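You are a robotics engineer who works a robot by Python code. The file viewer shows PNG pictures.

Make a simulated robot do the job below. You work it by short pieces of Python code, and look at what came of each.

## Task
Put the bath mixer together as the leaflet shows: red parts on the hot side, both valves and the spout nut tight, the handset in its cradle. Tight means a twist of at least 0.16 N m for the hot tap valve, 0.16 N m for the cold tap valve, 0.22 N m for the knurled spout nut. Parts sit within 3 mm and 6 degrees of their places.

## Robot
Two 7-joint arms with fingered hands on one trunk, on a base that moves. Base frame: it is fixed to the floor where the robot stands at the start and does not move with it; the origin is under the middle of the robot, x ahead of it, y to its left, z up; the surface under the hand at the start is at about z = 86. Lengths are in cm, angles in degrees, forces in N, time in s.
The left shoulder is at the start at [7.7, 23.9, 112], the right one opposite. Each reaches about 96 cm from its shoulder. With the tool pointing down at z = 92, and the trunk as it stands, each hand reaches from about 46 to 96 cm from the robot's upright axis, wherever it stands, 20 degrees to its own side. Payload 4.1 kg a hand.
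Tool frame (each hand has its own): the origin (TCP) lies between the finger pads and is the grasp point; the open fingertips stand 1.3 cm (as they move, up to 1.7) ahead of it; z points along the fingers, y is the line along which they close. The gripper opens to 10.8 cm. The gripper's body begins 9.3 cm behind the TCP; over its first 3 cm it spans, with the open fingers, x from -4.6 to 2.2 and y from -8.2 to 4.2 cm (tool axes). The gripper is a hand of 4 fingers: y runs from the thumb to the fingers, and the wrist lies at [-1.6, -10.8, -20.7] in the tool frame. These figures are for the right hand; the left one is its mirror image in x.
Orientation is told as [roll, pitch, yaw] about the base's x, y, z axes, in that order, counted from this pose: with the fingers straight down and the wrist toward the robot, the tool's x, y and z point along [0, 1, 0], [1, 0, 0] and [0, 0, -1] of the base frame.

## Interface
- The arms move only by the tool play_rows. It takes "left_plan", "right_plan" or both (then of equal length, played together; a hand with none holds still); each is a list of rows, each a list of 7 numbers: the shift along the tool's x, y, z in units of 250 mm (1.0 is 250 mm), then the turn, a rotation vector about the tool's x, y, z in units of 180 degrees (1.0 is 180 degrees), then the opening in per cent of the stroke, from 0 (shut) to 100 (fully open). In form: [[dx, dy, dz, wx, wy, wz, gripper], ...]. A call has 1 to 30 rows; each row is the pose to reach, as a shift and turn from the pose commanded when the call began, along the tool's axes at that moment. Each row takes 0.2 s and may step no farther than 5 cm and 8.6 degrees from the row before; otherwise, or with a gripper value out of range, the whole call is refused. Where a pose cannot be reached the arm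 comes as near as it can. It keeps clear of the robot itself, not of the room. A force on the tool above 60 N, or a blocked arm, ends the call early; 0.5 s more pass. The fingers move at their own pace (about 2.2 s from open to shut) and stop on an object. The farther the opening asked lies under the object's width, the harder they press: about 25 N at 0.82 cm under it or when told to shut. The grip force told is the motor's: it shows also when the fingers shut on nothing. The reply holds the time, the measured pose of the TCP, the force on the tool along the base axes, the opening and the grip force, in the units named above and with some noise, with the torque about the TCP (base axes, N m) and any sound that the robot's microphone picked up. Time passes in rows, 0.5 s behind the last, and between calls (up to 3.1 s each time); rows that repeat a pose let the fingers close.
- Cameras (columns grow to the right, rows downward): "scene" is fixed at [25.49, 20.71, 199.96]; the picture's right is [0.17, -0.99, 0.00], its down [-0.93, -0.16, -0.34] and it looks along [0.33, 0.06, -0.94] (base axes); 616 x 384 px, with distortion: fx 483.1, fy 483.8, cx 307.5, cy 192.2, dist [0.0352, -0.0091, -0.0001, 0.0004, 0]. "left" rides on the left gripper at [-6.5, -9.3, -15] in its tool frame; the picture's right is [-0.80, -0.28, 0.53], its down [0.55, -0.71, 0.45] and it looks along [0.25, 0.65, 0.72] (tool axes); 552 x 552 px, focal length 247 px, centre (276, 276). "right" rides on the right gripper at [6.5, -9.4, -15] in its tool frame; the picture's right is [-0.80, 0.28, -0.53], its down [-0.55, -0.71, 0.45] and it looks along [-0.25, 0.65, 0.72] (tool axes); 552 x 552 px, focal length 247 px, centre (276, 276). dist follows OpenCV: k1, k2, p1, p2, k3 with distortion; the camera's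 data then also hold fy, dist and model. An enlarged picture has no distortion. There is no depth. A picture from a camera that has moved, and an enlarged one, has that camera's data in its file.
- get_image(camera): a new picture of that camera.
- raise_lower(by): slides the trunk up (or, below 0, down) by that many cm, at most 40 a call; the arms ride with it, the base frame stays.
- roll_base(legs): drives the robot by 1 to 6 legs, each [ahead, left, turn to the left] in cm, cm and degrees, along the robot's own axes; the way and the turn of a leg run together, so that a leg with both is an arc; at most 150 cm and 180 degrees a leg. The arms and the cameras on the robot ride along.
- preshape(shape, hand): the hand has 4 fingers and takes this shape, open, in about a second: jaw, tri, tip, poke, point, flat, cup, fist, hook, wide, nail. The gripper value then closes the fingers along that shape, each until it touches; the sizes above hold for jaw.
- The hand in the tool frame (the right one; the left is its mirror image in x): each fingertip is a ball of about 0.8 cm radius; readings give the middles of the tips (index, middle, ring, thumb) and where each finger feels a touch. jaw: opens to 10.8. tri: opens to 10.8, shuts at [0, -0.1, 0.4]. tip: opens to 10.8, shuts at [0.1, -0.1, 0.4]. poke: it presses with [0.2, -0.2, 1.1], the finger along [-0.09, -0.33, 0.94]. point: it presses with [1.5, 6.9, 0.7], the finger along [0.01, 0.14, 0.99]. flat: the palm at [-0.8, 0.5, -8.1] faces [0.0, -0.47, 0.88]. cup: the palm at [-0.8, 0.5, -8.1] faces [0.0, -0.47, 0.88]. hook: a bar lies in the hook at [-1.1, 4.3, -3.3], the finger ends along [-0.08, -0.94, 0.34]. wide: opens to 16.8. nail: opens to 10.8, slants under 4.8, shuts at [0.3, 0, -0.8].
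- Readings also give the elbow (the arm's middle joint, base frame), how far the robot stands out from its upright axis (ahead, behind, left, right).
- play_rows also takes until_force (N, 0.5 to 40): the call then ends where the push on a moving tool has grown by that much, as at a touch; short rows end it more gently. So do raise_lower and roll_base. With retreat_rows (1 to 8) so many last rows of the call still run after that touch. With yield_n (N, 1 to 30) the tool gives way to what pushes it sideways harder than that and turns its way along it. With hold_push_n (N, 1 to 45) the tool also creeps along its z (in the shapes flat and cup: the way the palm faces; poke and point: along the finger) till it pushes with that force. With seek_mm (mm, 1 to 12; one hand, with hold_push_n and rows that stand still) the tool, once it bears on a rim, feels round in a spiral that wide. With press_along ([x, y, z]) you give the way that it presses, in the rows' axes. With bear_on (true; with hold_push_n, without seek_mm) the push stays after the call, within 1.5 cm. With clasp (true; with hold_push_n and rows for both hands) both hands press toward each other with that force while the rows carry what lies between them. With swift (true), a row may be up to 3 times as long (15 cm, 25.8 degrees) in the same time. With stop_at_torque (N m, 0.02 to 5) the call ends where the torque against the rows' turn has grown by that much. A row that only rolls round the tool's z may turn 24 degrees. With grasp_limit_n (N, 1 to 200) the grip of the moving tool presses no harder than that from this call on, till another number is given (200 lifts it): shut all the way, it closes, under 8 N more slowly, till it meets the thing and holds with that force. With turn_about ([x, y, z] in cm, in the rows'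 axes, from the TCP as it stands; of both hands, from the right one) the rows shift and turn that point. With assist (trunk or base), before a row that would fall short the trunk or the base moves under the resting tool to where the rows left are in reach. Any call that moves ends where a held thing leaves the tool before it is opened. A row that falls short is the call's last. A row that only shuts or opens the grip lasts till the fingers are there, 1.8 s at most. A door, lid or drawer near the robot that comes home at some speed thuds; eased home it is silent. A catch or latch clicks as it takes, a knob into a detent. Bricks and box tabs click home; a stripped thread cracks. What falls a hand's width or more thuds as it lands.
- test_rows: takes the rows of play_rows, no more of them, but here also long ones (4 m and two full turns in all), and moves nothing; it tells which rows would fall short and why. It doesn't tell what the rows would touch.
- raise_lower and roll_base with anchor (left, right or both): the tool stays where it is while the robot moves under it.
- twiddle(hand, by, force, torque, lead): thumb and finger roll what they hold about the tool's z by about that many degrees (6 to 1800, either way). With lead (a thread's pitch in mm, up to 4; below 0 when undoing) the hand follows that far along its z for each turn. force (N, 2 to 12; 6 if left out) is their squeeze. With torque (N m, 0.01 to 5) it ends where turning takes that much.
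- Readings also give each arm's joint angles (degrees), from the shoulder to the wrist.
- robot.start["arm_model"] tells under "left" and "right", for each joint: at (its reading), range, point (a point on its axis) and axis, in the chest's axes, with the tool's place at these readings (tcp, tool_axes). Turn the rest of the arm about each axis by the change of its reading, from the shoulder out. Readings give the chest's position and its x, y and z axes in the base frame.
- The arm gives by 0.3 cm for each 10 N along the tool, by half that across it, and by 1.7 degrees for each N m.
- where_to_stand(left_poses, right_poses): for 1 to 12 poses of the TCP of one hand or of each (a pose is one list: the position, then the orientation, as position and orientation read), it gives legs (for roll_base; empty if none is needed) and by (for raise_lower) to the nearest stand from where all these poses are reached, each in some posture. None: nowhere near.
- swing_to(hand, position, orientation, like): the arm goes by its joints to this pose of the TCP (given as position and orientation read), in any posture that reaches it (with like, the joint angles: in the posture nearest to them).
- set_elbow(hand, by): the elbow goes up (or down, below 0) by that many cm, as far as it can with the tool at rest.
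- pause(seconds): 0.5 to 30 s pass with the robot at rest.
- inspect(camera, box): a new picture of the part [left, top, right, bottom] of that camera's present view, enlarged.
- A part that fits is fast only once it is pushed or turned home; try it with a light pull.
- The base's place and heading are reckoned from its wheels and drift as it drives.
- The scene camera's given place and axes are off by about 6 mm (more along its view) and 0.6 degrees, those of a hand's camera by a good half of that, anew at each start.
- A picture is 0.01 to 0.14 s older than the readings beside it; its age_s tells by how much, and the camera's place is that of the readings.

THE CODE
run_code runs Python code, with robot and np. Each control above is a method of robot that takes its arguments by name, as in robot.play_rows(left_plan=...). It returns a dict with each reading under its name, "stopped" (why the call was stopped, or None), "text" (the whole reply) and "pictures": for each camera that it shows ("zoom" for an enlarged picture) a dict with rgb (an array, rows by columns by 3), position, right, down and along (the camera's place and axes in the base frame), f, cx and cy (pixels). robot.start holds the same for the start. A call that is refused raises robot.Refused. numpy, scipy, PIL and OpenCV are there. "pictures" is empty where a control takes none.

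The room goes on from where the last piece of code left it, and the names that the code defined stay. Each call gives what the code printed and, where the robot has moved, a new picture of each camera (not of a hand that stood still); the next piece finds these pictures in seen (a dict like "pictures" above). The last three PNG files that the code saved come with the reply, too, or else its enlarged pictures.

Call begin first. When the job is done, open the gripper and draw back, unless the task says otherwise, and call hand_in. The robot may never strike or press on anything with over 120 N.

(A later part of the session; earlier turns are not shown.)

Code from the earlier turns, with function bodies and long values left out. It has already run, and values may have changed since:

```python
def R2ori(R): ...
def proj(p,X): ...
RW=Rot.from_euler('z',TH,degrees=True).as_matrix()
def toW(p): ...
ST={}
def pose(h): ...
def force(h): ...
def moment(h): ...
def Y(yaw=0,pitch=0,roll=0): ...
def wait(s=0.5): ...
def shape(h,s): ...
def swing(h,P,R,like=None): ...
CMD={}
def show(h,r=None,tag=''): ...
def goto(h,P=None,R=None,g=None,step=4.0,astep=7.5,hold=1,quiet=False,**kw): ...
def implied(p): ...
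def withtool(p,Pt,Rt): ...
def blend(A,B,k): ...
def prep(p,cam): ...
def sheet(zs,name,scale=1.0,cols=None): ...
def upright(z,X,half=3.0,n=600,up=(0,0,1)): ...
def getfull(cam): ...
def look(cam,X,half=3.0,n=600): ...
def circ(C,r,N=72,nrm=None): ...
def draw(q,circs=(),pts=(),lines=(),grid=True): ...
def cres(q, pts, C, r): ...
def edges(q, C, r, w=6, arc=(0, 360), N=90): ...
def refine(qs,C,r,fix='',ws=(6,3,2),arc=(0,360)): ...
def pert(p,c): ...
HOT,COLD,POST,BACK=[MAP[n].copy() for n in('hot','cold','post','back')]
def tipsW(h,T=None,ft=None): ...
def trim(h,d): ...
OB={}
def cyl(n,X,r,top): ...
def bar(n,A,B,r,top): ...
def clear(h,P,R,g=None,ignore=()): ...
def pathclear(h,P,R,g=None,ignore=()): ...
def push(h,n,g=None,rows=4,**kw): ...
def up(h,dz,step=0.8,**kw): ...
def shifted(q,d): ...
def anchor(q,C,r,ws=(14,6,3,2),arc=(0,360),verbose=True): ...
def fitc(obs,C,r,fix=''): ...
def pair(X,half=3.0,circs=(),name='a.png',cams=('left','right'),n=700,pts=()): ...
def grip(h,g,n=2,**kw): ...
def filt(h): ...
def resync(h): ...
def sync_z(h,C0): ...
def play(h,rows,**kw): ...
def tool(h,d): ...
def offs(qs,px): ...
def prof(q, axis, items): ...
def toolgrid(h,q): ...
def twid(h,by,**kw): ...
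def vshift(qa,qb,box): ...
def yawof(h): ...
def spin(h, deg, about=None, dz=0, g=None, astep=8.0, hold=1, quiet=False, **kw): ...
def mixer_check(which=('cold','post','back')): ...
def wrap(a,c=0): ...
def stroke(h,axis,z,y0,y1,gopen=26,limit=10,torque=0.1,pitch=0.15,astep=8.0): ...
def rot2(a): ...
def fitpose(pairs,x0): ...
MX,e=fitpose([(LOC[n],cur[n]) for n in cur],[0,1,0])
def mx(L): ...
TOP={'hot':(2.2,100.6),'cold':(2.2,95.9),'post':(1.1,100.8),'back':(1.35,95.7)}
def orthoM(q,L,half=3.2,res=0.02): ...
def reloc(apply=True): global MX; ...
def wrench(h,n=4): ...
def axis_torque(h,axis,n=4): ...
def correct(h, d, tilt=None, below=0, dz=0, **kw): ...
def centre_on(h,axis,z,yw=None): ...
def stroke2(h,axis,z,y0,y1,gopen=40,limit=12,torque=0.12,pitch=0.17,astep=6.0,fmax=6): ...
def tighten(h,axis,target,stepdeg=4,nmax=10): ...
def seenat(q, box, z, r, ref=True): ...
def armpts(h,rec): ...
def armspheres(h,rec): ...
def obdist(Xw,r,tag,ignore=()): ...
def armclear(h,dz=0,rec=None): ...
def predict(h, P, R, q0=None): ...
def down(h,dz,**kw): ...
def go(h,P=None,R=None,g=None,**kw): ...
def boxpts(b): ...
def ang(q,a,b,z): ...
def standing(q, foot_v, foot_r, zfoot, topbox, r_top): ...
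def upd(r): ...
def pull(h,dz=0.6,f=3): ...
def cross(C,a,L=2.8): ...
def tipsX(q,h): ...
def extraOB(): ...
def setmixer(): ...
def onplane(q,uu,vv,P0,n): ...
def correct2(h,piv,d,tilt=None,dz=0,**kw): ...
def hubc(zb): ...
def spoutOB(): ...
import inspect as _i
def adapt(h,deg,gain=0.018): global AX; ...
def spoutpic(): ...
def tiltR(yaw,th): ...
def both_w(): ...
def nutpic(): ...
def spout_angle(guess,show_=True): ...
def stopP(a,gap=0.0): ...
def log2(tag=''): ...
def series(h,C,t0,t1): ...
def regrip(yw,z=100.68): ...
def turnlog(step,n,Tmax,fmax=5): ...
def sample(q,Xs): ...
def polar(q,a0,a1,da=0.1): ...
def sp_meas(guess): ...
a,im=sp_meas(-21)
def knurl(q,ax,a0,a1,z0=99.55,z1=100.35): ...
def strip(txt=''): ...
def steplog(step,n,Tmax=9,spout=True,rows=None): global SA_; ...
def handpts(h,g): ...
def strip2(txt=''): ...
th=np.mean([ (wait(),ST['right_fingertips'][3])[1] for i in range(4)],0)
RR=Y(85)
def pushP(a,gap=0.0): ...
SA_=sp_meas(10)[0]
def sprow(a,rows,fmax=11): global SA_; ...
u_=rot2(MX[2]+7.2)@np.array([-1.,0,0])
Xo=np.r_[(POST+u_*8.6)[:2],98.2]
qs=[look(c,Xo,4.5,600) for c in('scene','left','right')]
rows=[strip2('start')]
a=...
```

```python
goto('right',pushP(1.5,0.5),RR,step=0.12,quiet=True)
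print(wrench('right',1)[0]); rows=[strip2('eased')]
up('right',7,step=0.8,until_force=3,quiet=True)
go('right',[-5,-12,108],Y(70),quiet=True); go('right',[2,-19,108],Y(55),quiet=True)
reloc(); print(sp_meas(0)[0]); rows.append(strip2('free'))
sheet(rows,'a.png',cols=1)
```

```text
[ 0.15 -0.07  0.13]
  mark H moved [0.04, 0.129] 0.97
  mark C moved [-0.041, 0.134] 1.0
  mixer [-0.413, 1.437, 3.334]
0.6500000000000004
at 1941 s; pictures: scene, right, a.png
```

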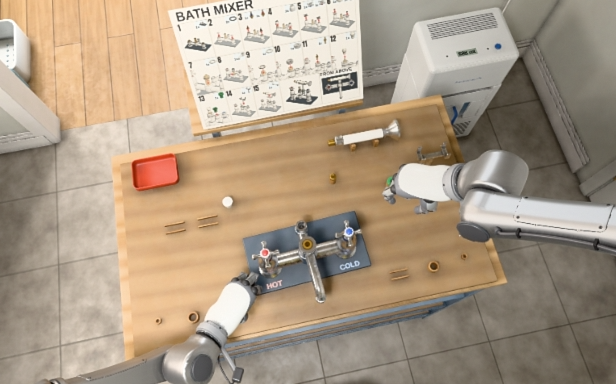

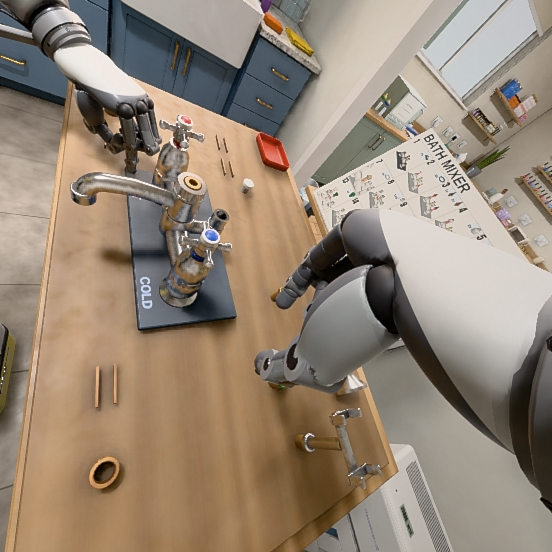

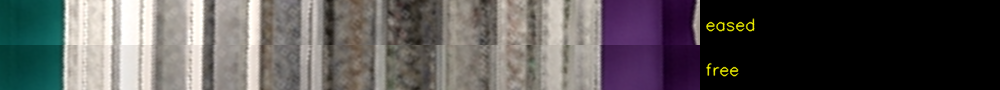

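```python
AX=np.array([POST[0]-0.02,POST[1]-0.08,100.66]); Xn=np.array([POST[0],POST[1],100.0])
shape('right','tri'); play('right',[[0,0,0,0,0,0,42]])
go('right',[AX[0],AX[1],106],Y(66),quiet=True)
centre_on('right',AX,103); down('right',CMD['right'][0][2]-100.62,step=0.25,until=3)
rows=[strip2('open')]
play('right',[[0,0,0,0,0,0,0]]*3,grasp_limit_n=200); print(ST['right_grip_force'],ST['right_touch'])
def steplog2(step,n,Tmax,rows):
    global SA_
    for k in range(n):
        AXc=CMD['right'][0]+tool('right',[0.08,-0.2,0])
        r=spin('right',step,about=AXc,astep=1.0,hold=2,quiet=True,until_force=8)
        T0=moment('right')[2]; F=RW.T@np.array(r['right_mean force']) if 'right_mean force' in r else force('right')
        wait(0.5); T1=moment('right')[2]; SA_=sp_meas(SA_)[0]
        s='y%.0f T%.2f %.2f s%.1f'%(yawof('right'),T0,T1,SA_); print(s,F.round(1),ST['right_grip_width'],ST['right_grip_force']); rows.append(strip2(s))
        if abs(T0+T1)/2>Tmax or r['stopped'] or SA_<-3: return True
SA_=0.6
steplog2(-2.5,10,0.48,rows)
sheet(rows,'a.png',cols=1)
```

```text
down R cmd [ -0.3    1.45 100.62] [-0.  0. 66.] rd-cmd [0.02 0.   0.  ] [-0.2 -0.2 -0.1] F [ 0.4 -0.1  0.1] M [-0.01 -0.01  0.01] w 4.34 gf 0.0 t 1950.5 >> left_still pressing with: 24 | left_touch: [[-0.61, -0.26, 0.99], -, -, -] | right_mean force: [-0.07, 0.29, -0.21]
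25.2 [[0.86, 1.49, 0.4], [-0.79, 1.4, 0.43], None, [0.04, -1.93, 0.34]]
y63 T0.23 0.22 s0.6 [ 3.7 -1.8  0.5] 2.42 25.3
y61 T0.27 0.26 s0.5 [ 2.5 -2.5  0.5] 2.47 25.3
y58 T0.32 0.32 s0.5 [ 3.1 -2.6  0.4] 2.46 25.3
y56 T0.15 0.18 s0.5 [ 0.1 -1.9  1.1] 2.41 24.8
y53 T0.17 0.18 s0.5 [-0.9  0.5 -0. ] 2.41 24.7
y51 T0.28 0.18 s0.5 [-3.4  0.2  0.9] 2.39 24.4
y48 T0.30 0.29 s0.5 [-3.1  0.6  0.8] 2.39 25.1
y46 T0.33 0.33 s0.5 [-3.9  1.3  0.6] 2.38 25.0
y43 T0.37 0.37 s0.2 [-5.   1.2  1.1] 2.38 24.7
y41 T0.44 0.44 s0.2 [-5.4  2.1 -0.2] 2.37 25.4
at 1972 s; pictures: scene, right, a.png
```

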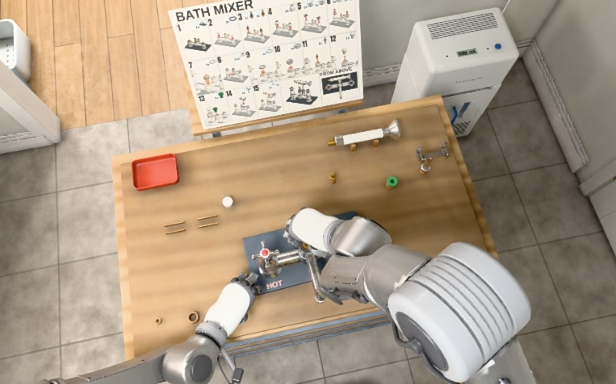

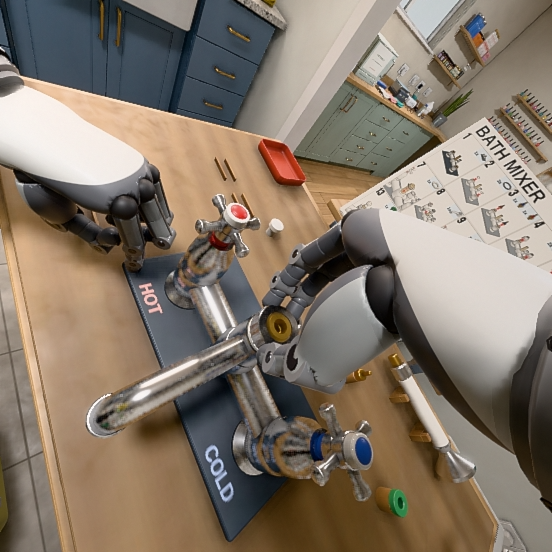

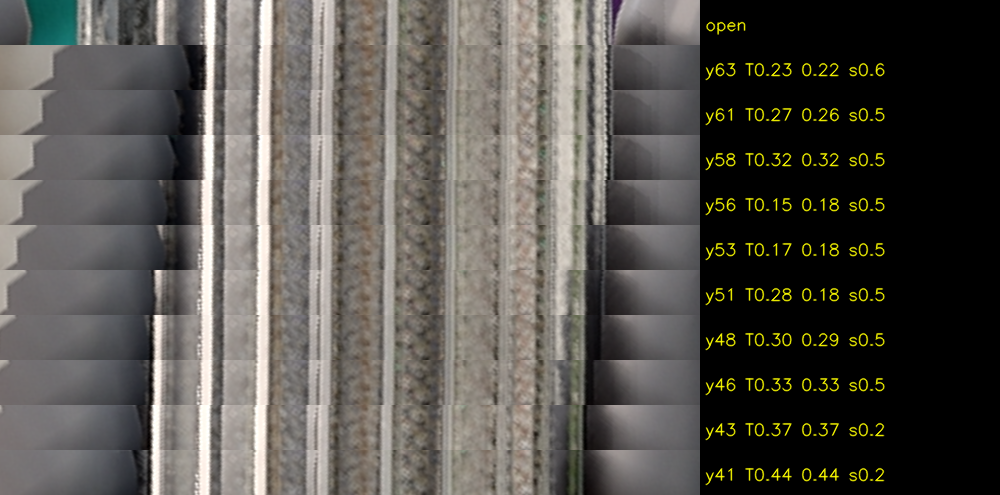

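```python
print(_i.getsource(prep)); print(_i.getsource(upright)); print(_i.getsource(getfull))
full=getfull('left'); c=proj(full,Xn); KB=[int(c[0])-46,int(c[1])-46,int(c[0])+46,int(c[1])+46]
KZ=prep(robot.inspect(camera='left',box=KB)['pictures']['zoom'],'left')
def kimg():
    z=dict(KZ); z['rgb']=robot.inspect(camera='left',box=KB)['pictures']['zoom']['rgb']; return upright(z,Xn,2.4,700)['rgb']
im=kimg(); sheet([draw({'rgb':im})],'a.png')
```

```text
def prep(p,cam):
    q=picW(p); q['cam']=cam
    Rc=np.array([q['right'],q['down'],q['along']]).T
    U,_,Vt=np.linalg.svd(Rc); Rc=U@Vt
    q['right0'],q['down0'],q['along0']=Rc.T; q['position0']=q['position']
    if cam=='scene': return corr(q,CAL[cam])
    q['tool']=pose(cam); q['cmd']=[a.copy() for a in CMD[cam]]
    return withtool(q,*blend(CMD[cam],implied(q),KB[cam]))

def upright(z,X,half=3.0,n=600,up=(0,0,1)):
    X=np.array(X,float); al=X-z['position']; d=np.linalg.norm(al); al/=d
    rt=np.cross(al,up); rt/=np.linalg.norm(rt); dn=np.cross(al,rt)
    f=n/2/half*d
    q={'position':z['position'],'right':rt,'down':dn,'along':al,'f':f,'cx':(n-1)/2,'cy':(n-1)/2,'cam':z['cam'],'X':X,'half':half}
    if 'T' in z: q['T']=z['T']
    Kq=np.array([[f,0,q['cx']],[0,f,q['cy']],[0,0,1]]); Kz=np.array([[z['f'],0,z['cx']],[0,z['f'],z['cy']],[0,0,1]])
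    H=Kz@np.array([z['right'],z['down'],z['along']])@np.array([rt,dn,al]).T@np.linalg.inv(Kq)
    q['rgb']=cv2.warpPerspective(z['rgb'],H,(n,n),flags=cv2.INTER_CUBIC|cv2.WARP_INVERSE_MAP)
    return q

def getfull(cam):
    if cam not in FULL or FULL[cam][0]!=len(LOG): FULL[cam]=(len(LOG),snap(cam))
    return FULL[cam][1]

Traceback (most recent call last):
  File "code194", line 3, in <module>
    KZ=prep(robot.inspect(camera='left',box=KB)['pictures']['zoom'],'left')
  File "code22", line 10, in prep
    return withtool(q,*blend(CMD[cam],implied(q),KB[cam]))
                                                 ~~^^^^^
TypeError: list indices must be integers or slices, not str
at 1972 s; pictures: 3352_zoom.png
```

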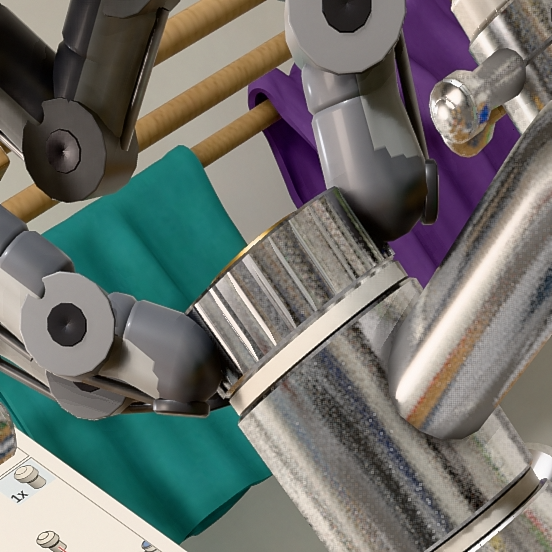

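```python
KBOX=KB
KB={'left':0.3,'right':0.3}
KZ=prep(robot.inspect(camera='left',box=KBOX)['pictures']['zoom'],'left')
def kimg():
    z=dict(KZ); z['rgb']=robot.inspect(camera='left',box=KBOX)['pictures']['zoom']['rgb']; return upright(z,Xn,2.4,700)['rgb']
im0=kimg()
sheet([draw({'rgb':im0})],'a.png')
g=im0[300:420].astype(float).mean(-1).mean(0); print(np.round(np.abs(np.gradient(g))[240:470]).astype(int).tolist())
```

```text
[0, 0, 1, 3, 5, 5, 2, 0, 1, 5, 9, 7, 9, 32, 40, 24, 4, 4, 5, 3, 1, 1, 2, 11, 28, 40, 39, 24, 6, 5, 9, 7, 5, 2, 1, 2, 1, 4, 5, 1, 2, 3, 1, 0, 1, 1, 0, 0, 0, 0, 1, 1, 1, 0, 0, 0, 0, 0, 0, 0, 0, 1, 2, 2, 4, 15, 19, 13, 3, 1, 1, 1, 5, 15, 14, 1, 21, 26, 14, 2, 8, 5, 0, 2, 1, 4, 15, 25, 24, 12, 3, 4, 8, 11, 10, 6, 0, 6, 9, 9, 7, 4, 2, 1, 1, 1, 1, 1, 2, 2, 2, 1, 1, 1, 1, 1, 1, 1, 1, 0, 0, 0, 0, 0, 0, 1, 2, 2, 2, 1, 1, 0, 0, 2, 6, 11, 11, 4, 9, 21, 26, 22, 10, 1, 4, 1, 3, 3, 1, 10, 19, 23, 17, 6, 4, 8, 6, 3, 3, 4, 1, 2, 4, 4, 3, 2, 1, 1, 0, 0, 1, 1, 2, 2, 3, 3, 2, 2, 1, 2, 3, 3, 3, 2, 1, 0, 1, 2, 3, 2, 0, 1, 2, 3, 6, 8, 10, 9, 3, 4, 2, 10, 18, 12, 0, 4, 2, 10, 10, 1, 10, 15, 10, 0, 7, 7, 4, 1, 0, 2, 5, 6, 3, 1, 4, 3, 2, 1, 0, 1]
at 1972 s; pictures: a.png
```

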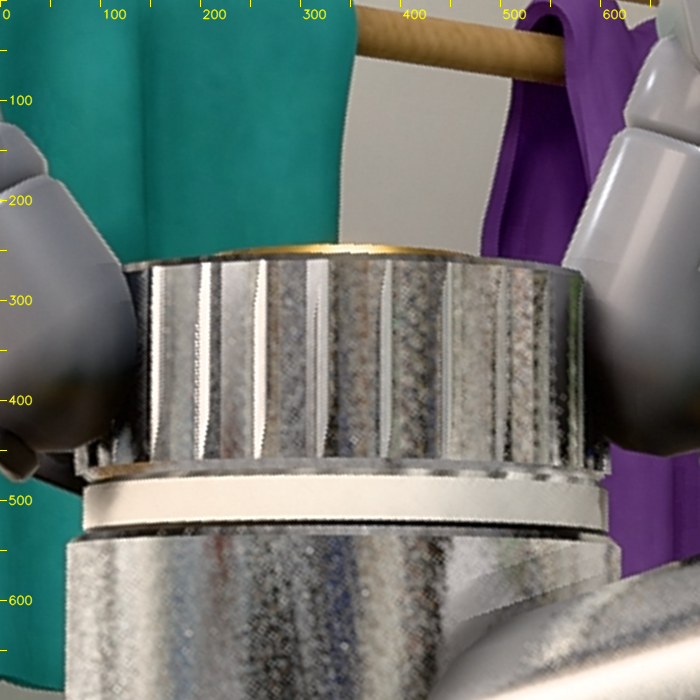

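```python
def kphase():
    im=kimg(); g=im[290:420].astype(float).mean(-1).mean(0); E=np.abs(np.gradient(g)); E=np.minimum(E,20)
    u=np.arange(250,500); t=np.arcsin((u-343)/283.); w=np.hanning(len(u)+20)[10:-10]
    c=np.sum((E[u]-np.average(E[u],weights=w))*w*np.exp(1j*28*t)); return np.degrees(np.angle(c))/28,abs(c)/w.sum()
KP=kphase()[0]; PHI=5.5; HIST=[]
def track(exp=0):
    global KP,PHI,SA_
    p,q=kphase(); d=(p-KP-exp+6.43)%12.857-6.43+exp; KP=p; PHI+=d; SA_=sp_meas(SA_+0.4*d)[0]; return q
def turn(step,wait_=True):
    AXc=CMD['right'][0]+tool('right',[0.08,-0.2,0])
    r=spin('right',step,about=AXc,astep=1.25,hold=2,quiet=True,until_force=8)
    T0=moment('right')[2]; F=RW.T@np.array(r['right_mean force']) if 'right_mean force' in r else force('right')
    wait(0.5); T=(T0+moment('right')[2])/2; q=track(step*0.5)
    HIST.append((ST['time_s'],yawof('right'),PHI,SA_,T)); print('y%.0f phi%.1f s%.1f T%.2f F(%.1f %.1f) q%.1f'%(yawof('right'),PHI,SA_,T,F[0],F[1],q))
    if np.hypot(*F[:2])>2.5: goto('right',CMD['right'][0]+np.r_[F[:2]*0.012,0],quiet=True)
    return T
def regrip2(yw):
    regrip(yw,100.62); track()
spin('right',5,about=CMD['right'][0]+tool('right',[0.08,-0.2,0]),astep=1.25,quiet=True)
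regrip2(32); print(PHI)
for k in range(9): turn(4.5)
```

```text
Traceback (most recent call last):
  File "code197", line 20, in <module>
    regrip2(32); print(PHI)
    ~~~~~~~^^^^
  File "code197", line 18, in regrip2
    regrip(yw,100.62); track()
    ~~~~~~^^^^^^^^^^^
  File "code171", line 5, in regrip
    spin('right',yw-yawof('right'),about=AX,quiet=True,until_force=4); centre_on('right',AX,z)
    ~~~~^^^^^^^^^^^^^^^^^^^^^^^^^^^^^^^^^^^^^^^^^^^^^^^^^^^^^^^^^^^^^
  File "code53", line 17, in spin
    if 'every row' not in t: raise RuntimeError(t.split('\n')[0])
                             ^^^^^^^^^^^^^^^^^^^^^^^^^^^^^^^^^^^^
RuntimeError: right hand would fall short: row 2 (row 2: joint 3, 5 at its end (1 is at the shoulder); short by 0.1 cm and 7.0 degrees; another posture of the arm reaches the last pose; with assist the robot looks for a place from which the rows are in reach)
at 1977 s; pictures: scene, right, 3355_zoom.png
```

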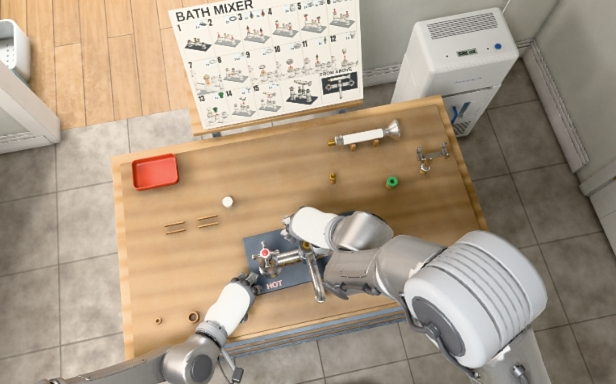

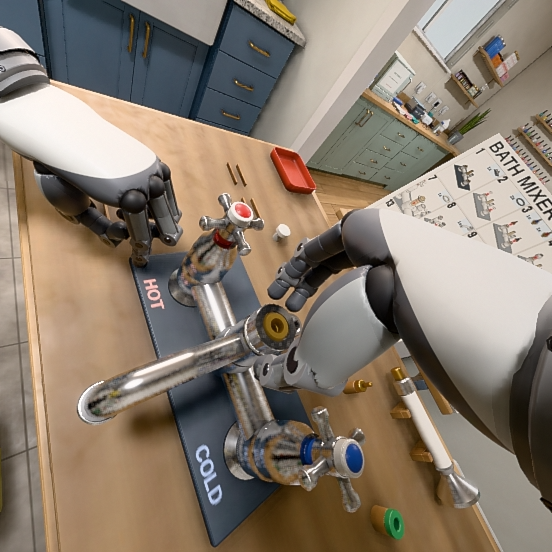

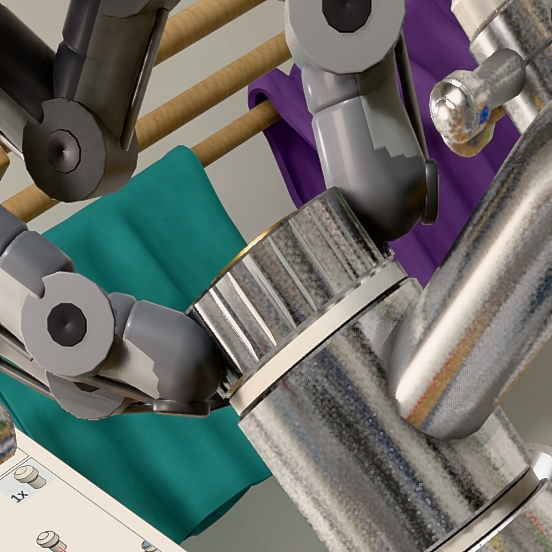

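```python
print(ST['right_joint angles'],toW(ST['right_elbow']))
up('right',7,step=1,quiet=True,until_force=4)
go('right',[0,-6,110],Y(55),quiet=True)
r=upd(robot.set_elbow(hand='right',by=-22)); print(r['stopped'],[s for s in r['text'].split('\n') if 'elbow' in s and 'left' not in s]); print(ST['right_joint angles']); show('right',r)
```

```text
[135.6, 14.2, -146.0, 114.5, 156.8, 18.5, 2.5] [-21.96 -11.59 151.53]
None ['right_elbow: [38.38, -9.51, 156.51]']
[137.8, 40.3, -141.1, 119.4, 138.2, 1.1, -2.3]
 R cmd [  0.01  -5.98 110.  ] [-0. -0. 55.] rd-cmd [0.17 0.14 0.1 ] [ 0.  -0.1 -0.3] F [ 0.5 -0.1  0.2] M [0.01 0.04 0.  ] w 4.44 gf 0.0 t 1981.3 >> left_still pressing with: 24 | left_touch: [[-0.63, -0.3, 0.95], -, -, -] | right hand out of reach, approached as far as the arm can: row 1
at 1981 s; pictures: scene, right
```

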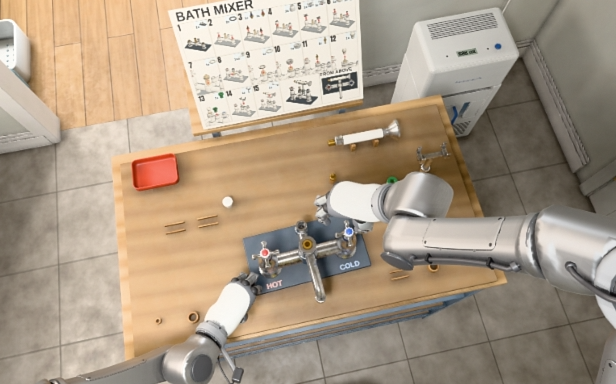

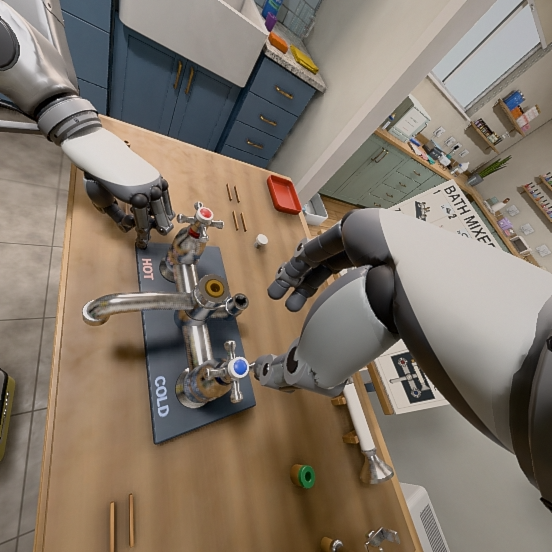

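```python
resync('right')
go('right',[-2,-20,116],Y(45),quiet=True)
r=upd(robot.set_elbow(hand='right',by=-25)); print(r['stopped'],ST['right_joint angles'],toW(ST['right_elbow']))
if ST['right_joint angles'][0]>110:
    swing('right',[-2,-22,118],Y(45),like=[85,50,-96,119,45,-40,60])
resync('right')
for i in range(4): wait(); filt('right')
show('right'); print(ST['right_joint angles'],ST['left_force'],ST['trunk travel left (down, up)'])
```

```text
R cmd [ -1.38 -15.9  114.09] [ 0.3  0.2 48.3] rd-cmd [0. 0. 0.] [0. 0. 0.] F [-0.2  0.3 -0.5] M [-0.01 -0.01  0.02] w 4.43 gf 0.1 t 1982.8 >> left_still pressing with: 24 | left_touch: [[-0.61, -0.26, 0.97], -, -, -] | right hand out of reach, approached as far as the arm can: row 3 (row 3: joint 3 at its end (1 is at the shoulder); short by 0.7 cm and 1.0 degrees)
None [79.1, 74.4, -64.9, 128.4, 84.5, -56.3, 28.6] [-26.54 -53.43 132.63]
 R cmd [ -1.34 -15.81 114.16] [ 0.3  0.1 48.3] rd-cmd [0.02 0.01 0.02] [-0.1  0.1 -0. ] F [-0.  -0.3 -0.9] M [ 0.   -0.02 -0.02] w 4.43 gf 0.1 t 1987.5 
[79.2, 74.3, -65.0, 128.4, 84.6, -56.2, 28.6] [-0.2, -0.3, 25.1] [-75.6, 18.4]
at 1987 s; pictures: scene, right
```

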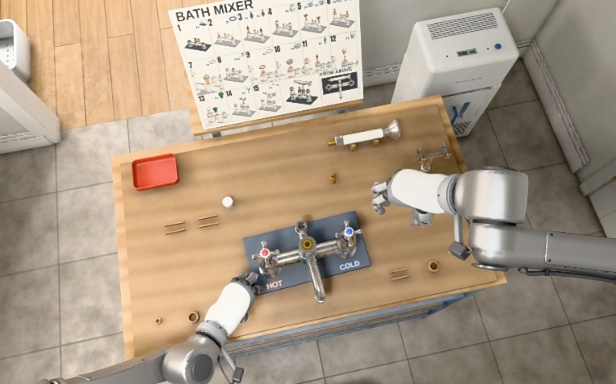

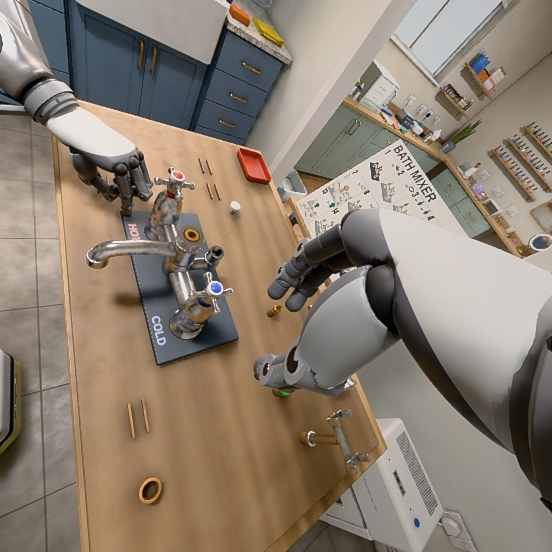

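```python
go('right',[AX[0],AX[1],107],Y(34),quiet=True)
centre_on('right',AX,103)
q=look('right',[POST[0],POST[1],100.8],2.0,600)
C,r2,e=refine([q],np.array([POST[0],POST[1],100.83]),0.577,fix='z',ws=(8,4,2)); Pt,Rt=q['T']; Ct=CMD['right'][0]+CMD['right'][1]@(Rt.T@(C-Pt)); print(C,r2,e,Ct,AX)
sheet([draw(q,[(C,r2)])],'a.png')
down('right',CMD['right'][0][2]-100.62,step=0.25,until=3)
play('right',[[0,0,0,0,0,0,0]]*3,grasp_limit_n=25); track(); print(PHI,SA_)
for k in range(9): turn(4.5)
```

```text
[ -0.39   1.39 100.83] 0.5767575940191974 0.0013784172051118423 [ -0.39   1.4  100.84] [ -0.43   1.36 100.66]
down R cmd [ -0.29   1.37 100.63] [ 0.  0. 34.] rd-cmd [-0.09  0.02  0.08] [-0.   0.1 -0. ] F [ 0.6 -0.1  0.4] M [-0.05  0.04  0.  ] w 4.43 gf 0.1 t 1992.4 >> left_still pressing with: 24 | left_touch: [[-0.66, -0.38, 0.99], -, -, -] | right_mean force: [-0.31, 0.02, -0.43]
6.458824483523188 0.5835297934092782
y39 phi7.2 s0.9 T-0.14 F(2.2 -1.3) q2.0
y43 phi7.4 s0.8 T-0.32 F(2.6 -3.2) q2.0
y48 phi7.6 s0.9 T-0.41 F(3.8 -3.8) q2.1
y52 phi9.6 s1.4 T-0.42 F(3.9 -1.8) q2.0
y57 phi15.4 s1.4 T-0.39 F(4.6 -2.9) q1.9
y61 phi19.4 s1.5 T-0.33 F(2.5 -0.3) q2.2
y66 phi23.6 s1.5 T-0.30 F(3.5 -1.8) q2.1
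y70 phi30.2 s1.7 T-0.27 F(3.9 0.9) q2.0
y75 phi35.4 s1.9 T-0.21 F(3.6 0.2) q2.3
at 2022 s; pictures: scene, right, a.png
```

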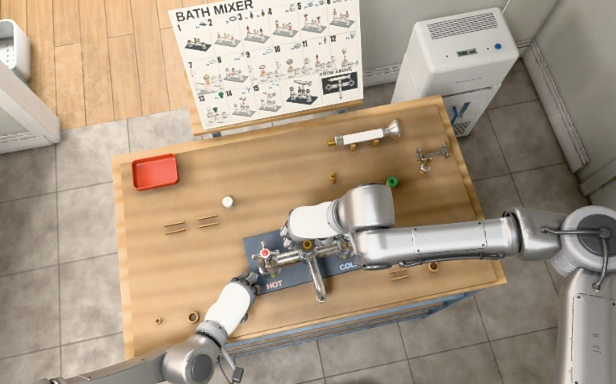

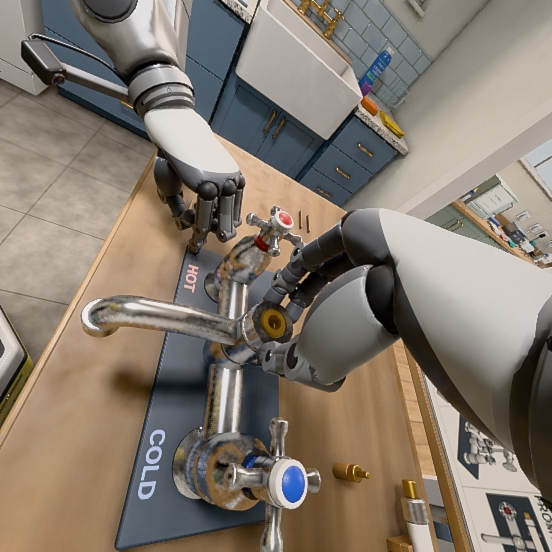

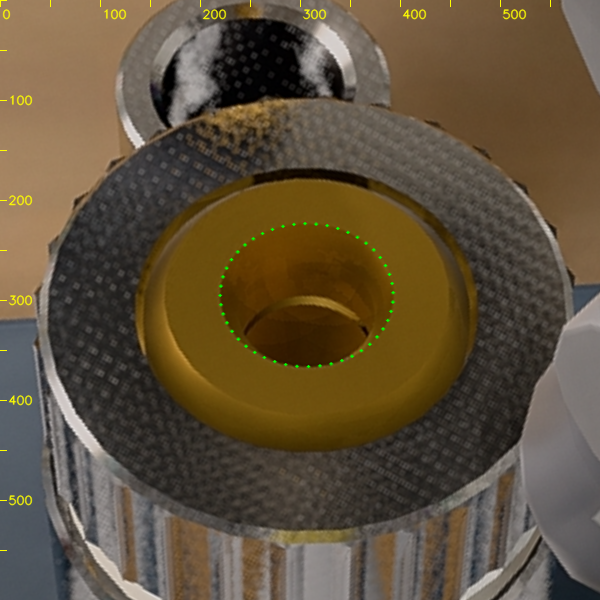

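```python
regrip2(76)
for k in range(8):
    T=turn(-4.5)
    if SA_<-3: break
regrip2(76)
for k in range(12):
    T=turn(-3.5)
    if T>0.62 or SA_<-3: break
```

```text
y72 phi33.9 s1.0 T0.20 F(0.0 -0.9) q2.2
y67 phi33.1 s0.8 T0.21 F(1.3 -1.0) q2.1
y63 phi30.5 s0.6 T0.28 F(3.0 -1.5) q2.1
y58 phi27.6 s0.4 T0.26 F(3.9 -1.2) q2.1
y54 phi24.4 s0.4 T0.33 F(2.0 -1.7) q2.2
y49 phi22.0 s0.4 T0.34 F(1.9 -2.3) q2.1
y45 phi18.9 s0.2 T0.40 F(-0.2 -2.4) q2.3
y40 phi18.7 s0.3 T0.28 F(0.8 -4.0) q2.2
y72 phi19.6 s0.5 T0.17 F(2.3 -1.0) q2.2
y69 phi19.5 s0.4 T0.16 F(2.2 -1.4) q2.2
y65 phi19.2 s0.5 T0.11 F(-1.4 0.7) q2.2
y62 phi19.0 s0.1 T0.26 F(-2.3 1.8) q2.1
y58 phi18.7 s0.2 T0.34 F(-3.1 2.7) q2.1
y55 phi17.4 s0.1 T0.40 F(-3.4 3.0) q2.1
y51 phi15.1 s0.1 T0.41 F(-3.3 2.9) q1.8
y48 phi12.8 s-0.1 T0.42 F(-2.6 2.6) q2.1
y45 phi9.8 s-0.3 T0.45 F(-2.9 2.4) q2.0
y41 phi7.8 s-0.3 T0.49 F(-3.2 2.3) q2.0
y38 phi6.6 s-0.6 T0.49 F(-1.8 2.9) q2.0
y34 phi5.1 s-0.6 T0.37 F(-1.9 3.2) q2.0
at 2090 s; pictures: scene, right, 3594_zoom.png, 3599_zoom.png, 3601_zoom.png
```

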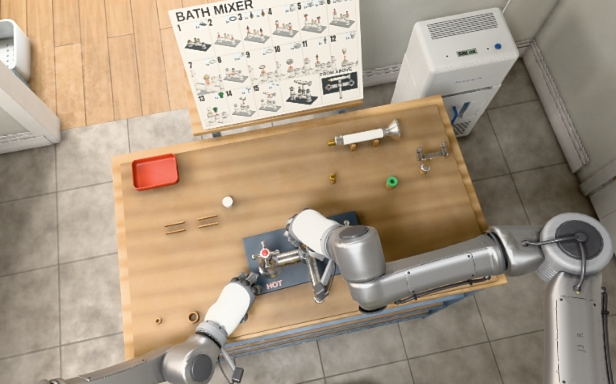

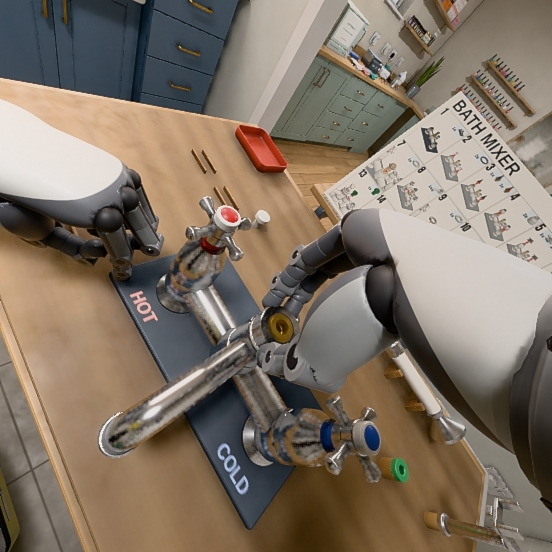

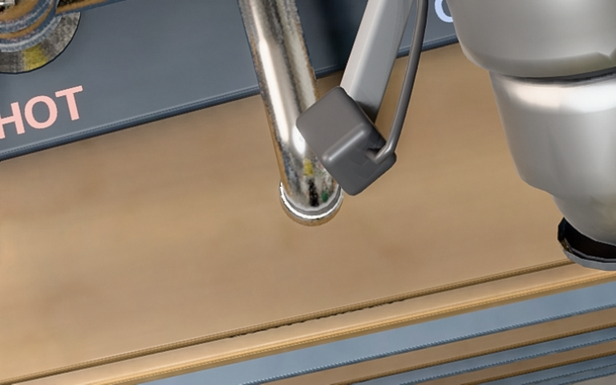

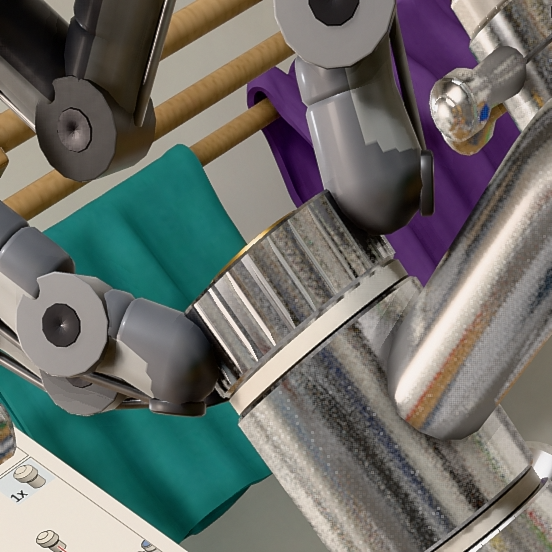

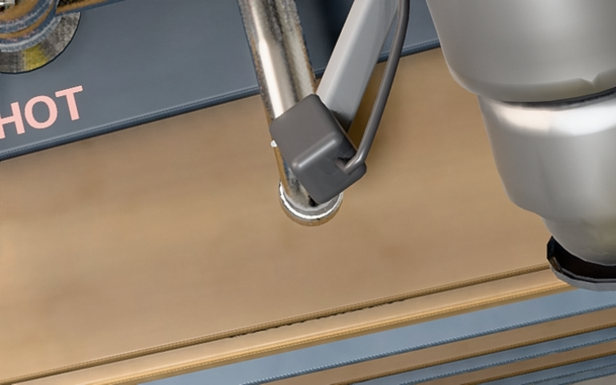

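```python
def turnq(step):
    AXc=CMD['right'][0]+tool('right',[0.08,-0.2,0])
    r=spin('right',step,about=AXc,astep=1.25,hold=2,quiet=True,until_force=9)
    T0=moment('right')[2]; F=RW.T@np.array(r['right_mean force']) if 'right_mean force' in r else force('right')
    wait(0.5); T=(T0+moment('right')[2])/2
    if np.hypot(*F[:2])>2.5: goto('right',CMD['right'][0]+np.r_[F[:2]*0.012,0],quiet=True)
    return T
for yw in(78,71,84):
    regrip(yw,100.46); track(); Ts=[]
    for k in range(int((yw-42)/3.5)):
        Ts.append(round(float(turnq(-3.5)),2))
        if k%3==2: track(-1)
        if Ts[-1]>0.62 or SA_<-3: break
    track(-1); print(yw,Ts,'phi %.1f s %.1f'%(PHI,SA_))
    if max(Ts)>0.62 or SA_<-3: break
sheet([kimg()],'a.png',0.5)
```

```text
78 [0.14, 0.25, 0.38, 0.46, 0.41, 0.29, 0.11, 0.11, 0.1, 0.09] phi 5.3 s -1.2
71 [0.23, 0.22, 0.38, 0.12, 0.29, 0.34, 0.12, 0.13] phi 8.2 s -1.5
84 [0.09, 0.23, 0.31, 0.42, 0.43, 0.52, 0.18, 0.21, 0.18, 0.26, 0.33, 0.36] phi 8.0 s -1.9
at 2194 s; pictures: scene, right, a.png
```

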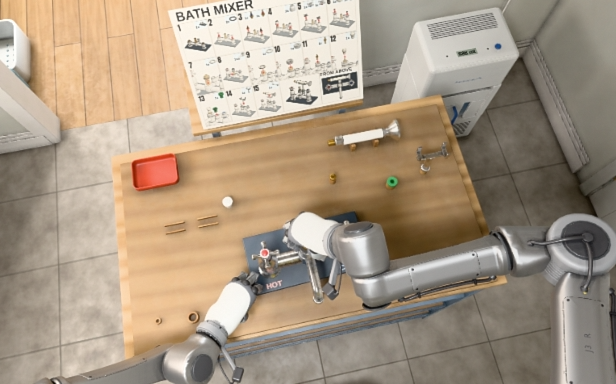

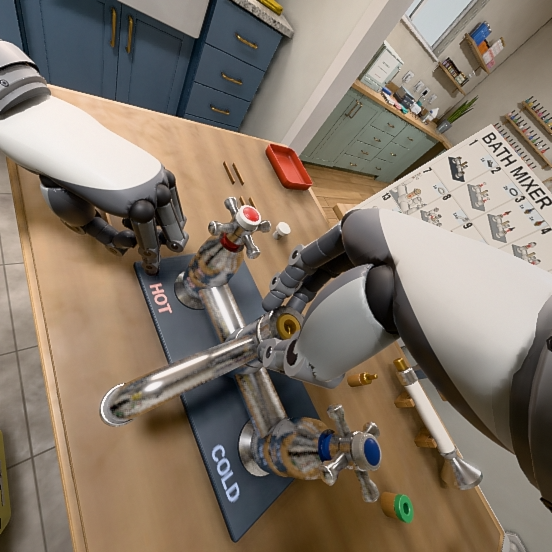

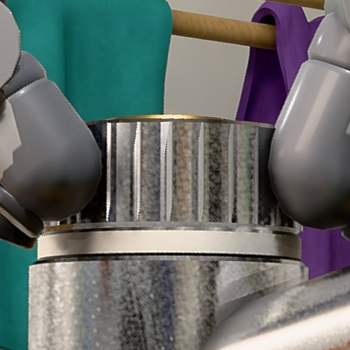

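```python
import inspect as _i
print(wrench('right',3))
spin('right',4,about=POST,astep=1.0)
print(wrench('right',3))
grip('right',42,2)
print(wrench('right',2))
up('right',7,until_force=4)
```

```text
(array([-4.4 ,  6.88, -0.08]), array([0.01, 0.  , 0.35]))
spin R cmd [ -0.86   1.77 100.46] [ 0.  0. 46.] rd-cmd [-0.34  0.1   0.06] [0.3 0.  0.2] F [-4.2  9.   0.2] M [0.03 0.02 0.17] w 2.45 gf 25.2 t 2196.9 >> left_still pressing with: 24 | left_touch: [[-0.5, 0.31, 1.07], -, -, -] | right_touch: [[0.56, 1.38, 0.39], [-0.89, 1.88, 0.36], -, [-0.14, -1.38, 0.31]]
(array([-4.44,  8.22,  0.11]), array([0.03, 0.02, 0.15]))
grip R cmd [ -0.86   1.77 100.46] [ 0.  0. 46.] rd-cmd [-0.34  0.13  0.03] [0.2 0.1 0.3] F [-0.1  0.1  0.2] M [ 0.02 -0.01  0.01] w 4.72 gf 0.1 t 2201.3 >> left_still pressing with: 24 | left_touch: [[-0.4, 0.18, 1.02], -, -, -] | right_mean force: [-0.3, 0.44, 0.17]
(array([ 0.02, -0.04,  0.12]), array([-0.01, -0.02, -0.01]))
 R cmd [ -0.88   1.76 107.46] [ 0.  0. 46.] rd-cmd [-0.17 -0.06  0.01] [0.1 0.1 0. ] F [-0.4  0.8 -0.4] M [ 0.03 -0.01 -0.04] w 4.73 gf 0.1 t 2205.7 >> left_still pressing with: 24 | left_touch: [[-0.51, 0.23, 1.12], -, -, -]
at 2206 s; pictures: scene, right
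```

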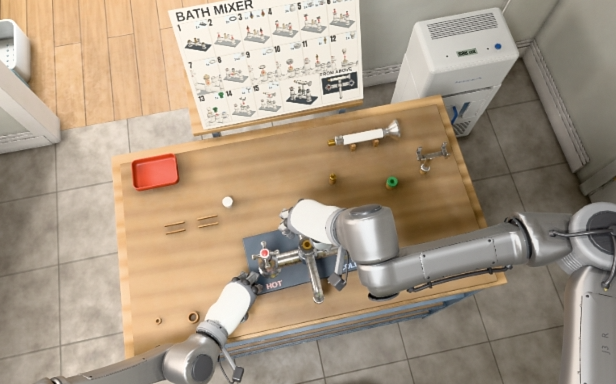

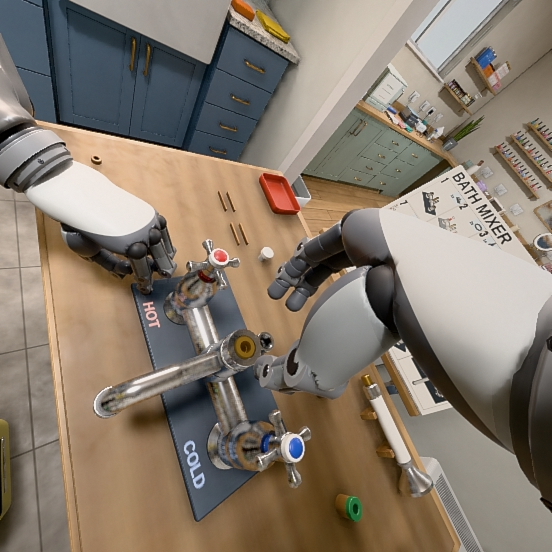

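```python
goto('left',CMD['left'][0]+[-1.5,1.5,2.8],step=0.6)
resync('left')
uu=rot2(MX[2])@np.array([-1.,0,0]); print(TOP)
spoutOB()
go('left',(-10,20,98))
go('left',(-4,25,106),Y(-50))
print(list(OB.keys()))
```

```text
!! large innovation left [ 0.04  0.08 -1.25]
 L cmd [-6.86 15.55 92.15] [ -0. -30. -40.] rd-cmd [ 0.04  0.08 -1.25] [-0. -0. -0.] F [-0.1  0.4  0.3] M [-0.02  0.02  0.05] w 0.01 gf 0.1 t 2208.1 
{'hot': (2.9, 102.0), 'cold': (2.9, 102.0), 'post': (1.1, 100.8), 'back': (1.35, 95.7)}
 L cmd [-10.06  20.03  98.03] [ -0. -30. -40.] rd-cmd [-0.06  0.03  0.02] [0. 0. 0.] F [0.6 0.4 0.6] M [ 0.03 -0.02 -0.04] w 0.01 gf 0.0 t 2209.5 
 L cmd [ -4.06  25.06 106.04] [ -0.   0. -50.] rd-cmd [-0.12  0.12  0.07] [0.  0.1 0.2] F [ 0.  -0.4 -0.3] M [-0.01  0.04 -0.02] w 0.01 gf 0.2 t 2211.2 
['hot', 'cold', 'post', 'back', 'body', 'pin', 'knob', 'green', 'cradle', 'handset', 'sleeveR', 'sleeveB', 'railA', 'railB', 'railC', 'railD', 'railE', 'railF', 'railG', 'railH', 'tray0', 'tray1', 'tray2', 'tray3', 'holdR', 'holdB', 'rest1', 'rest2', 'spout']
at 2211 s; pictures: scene, left
```

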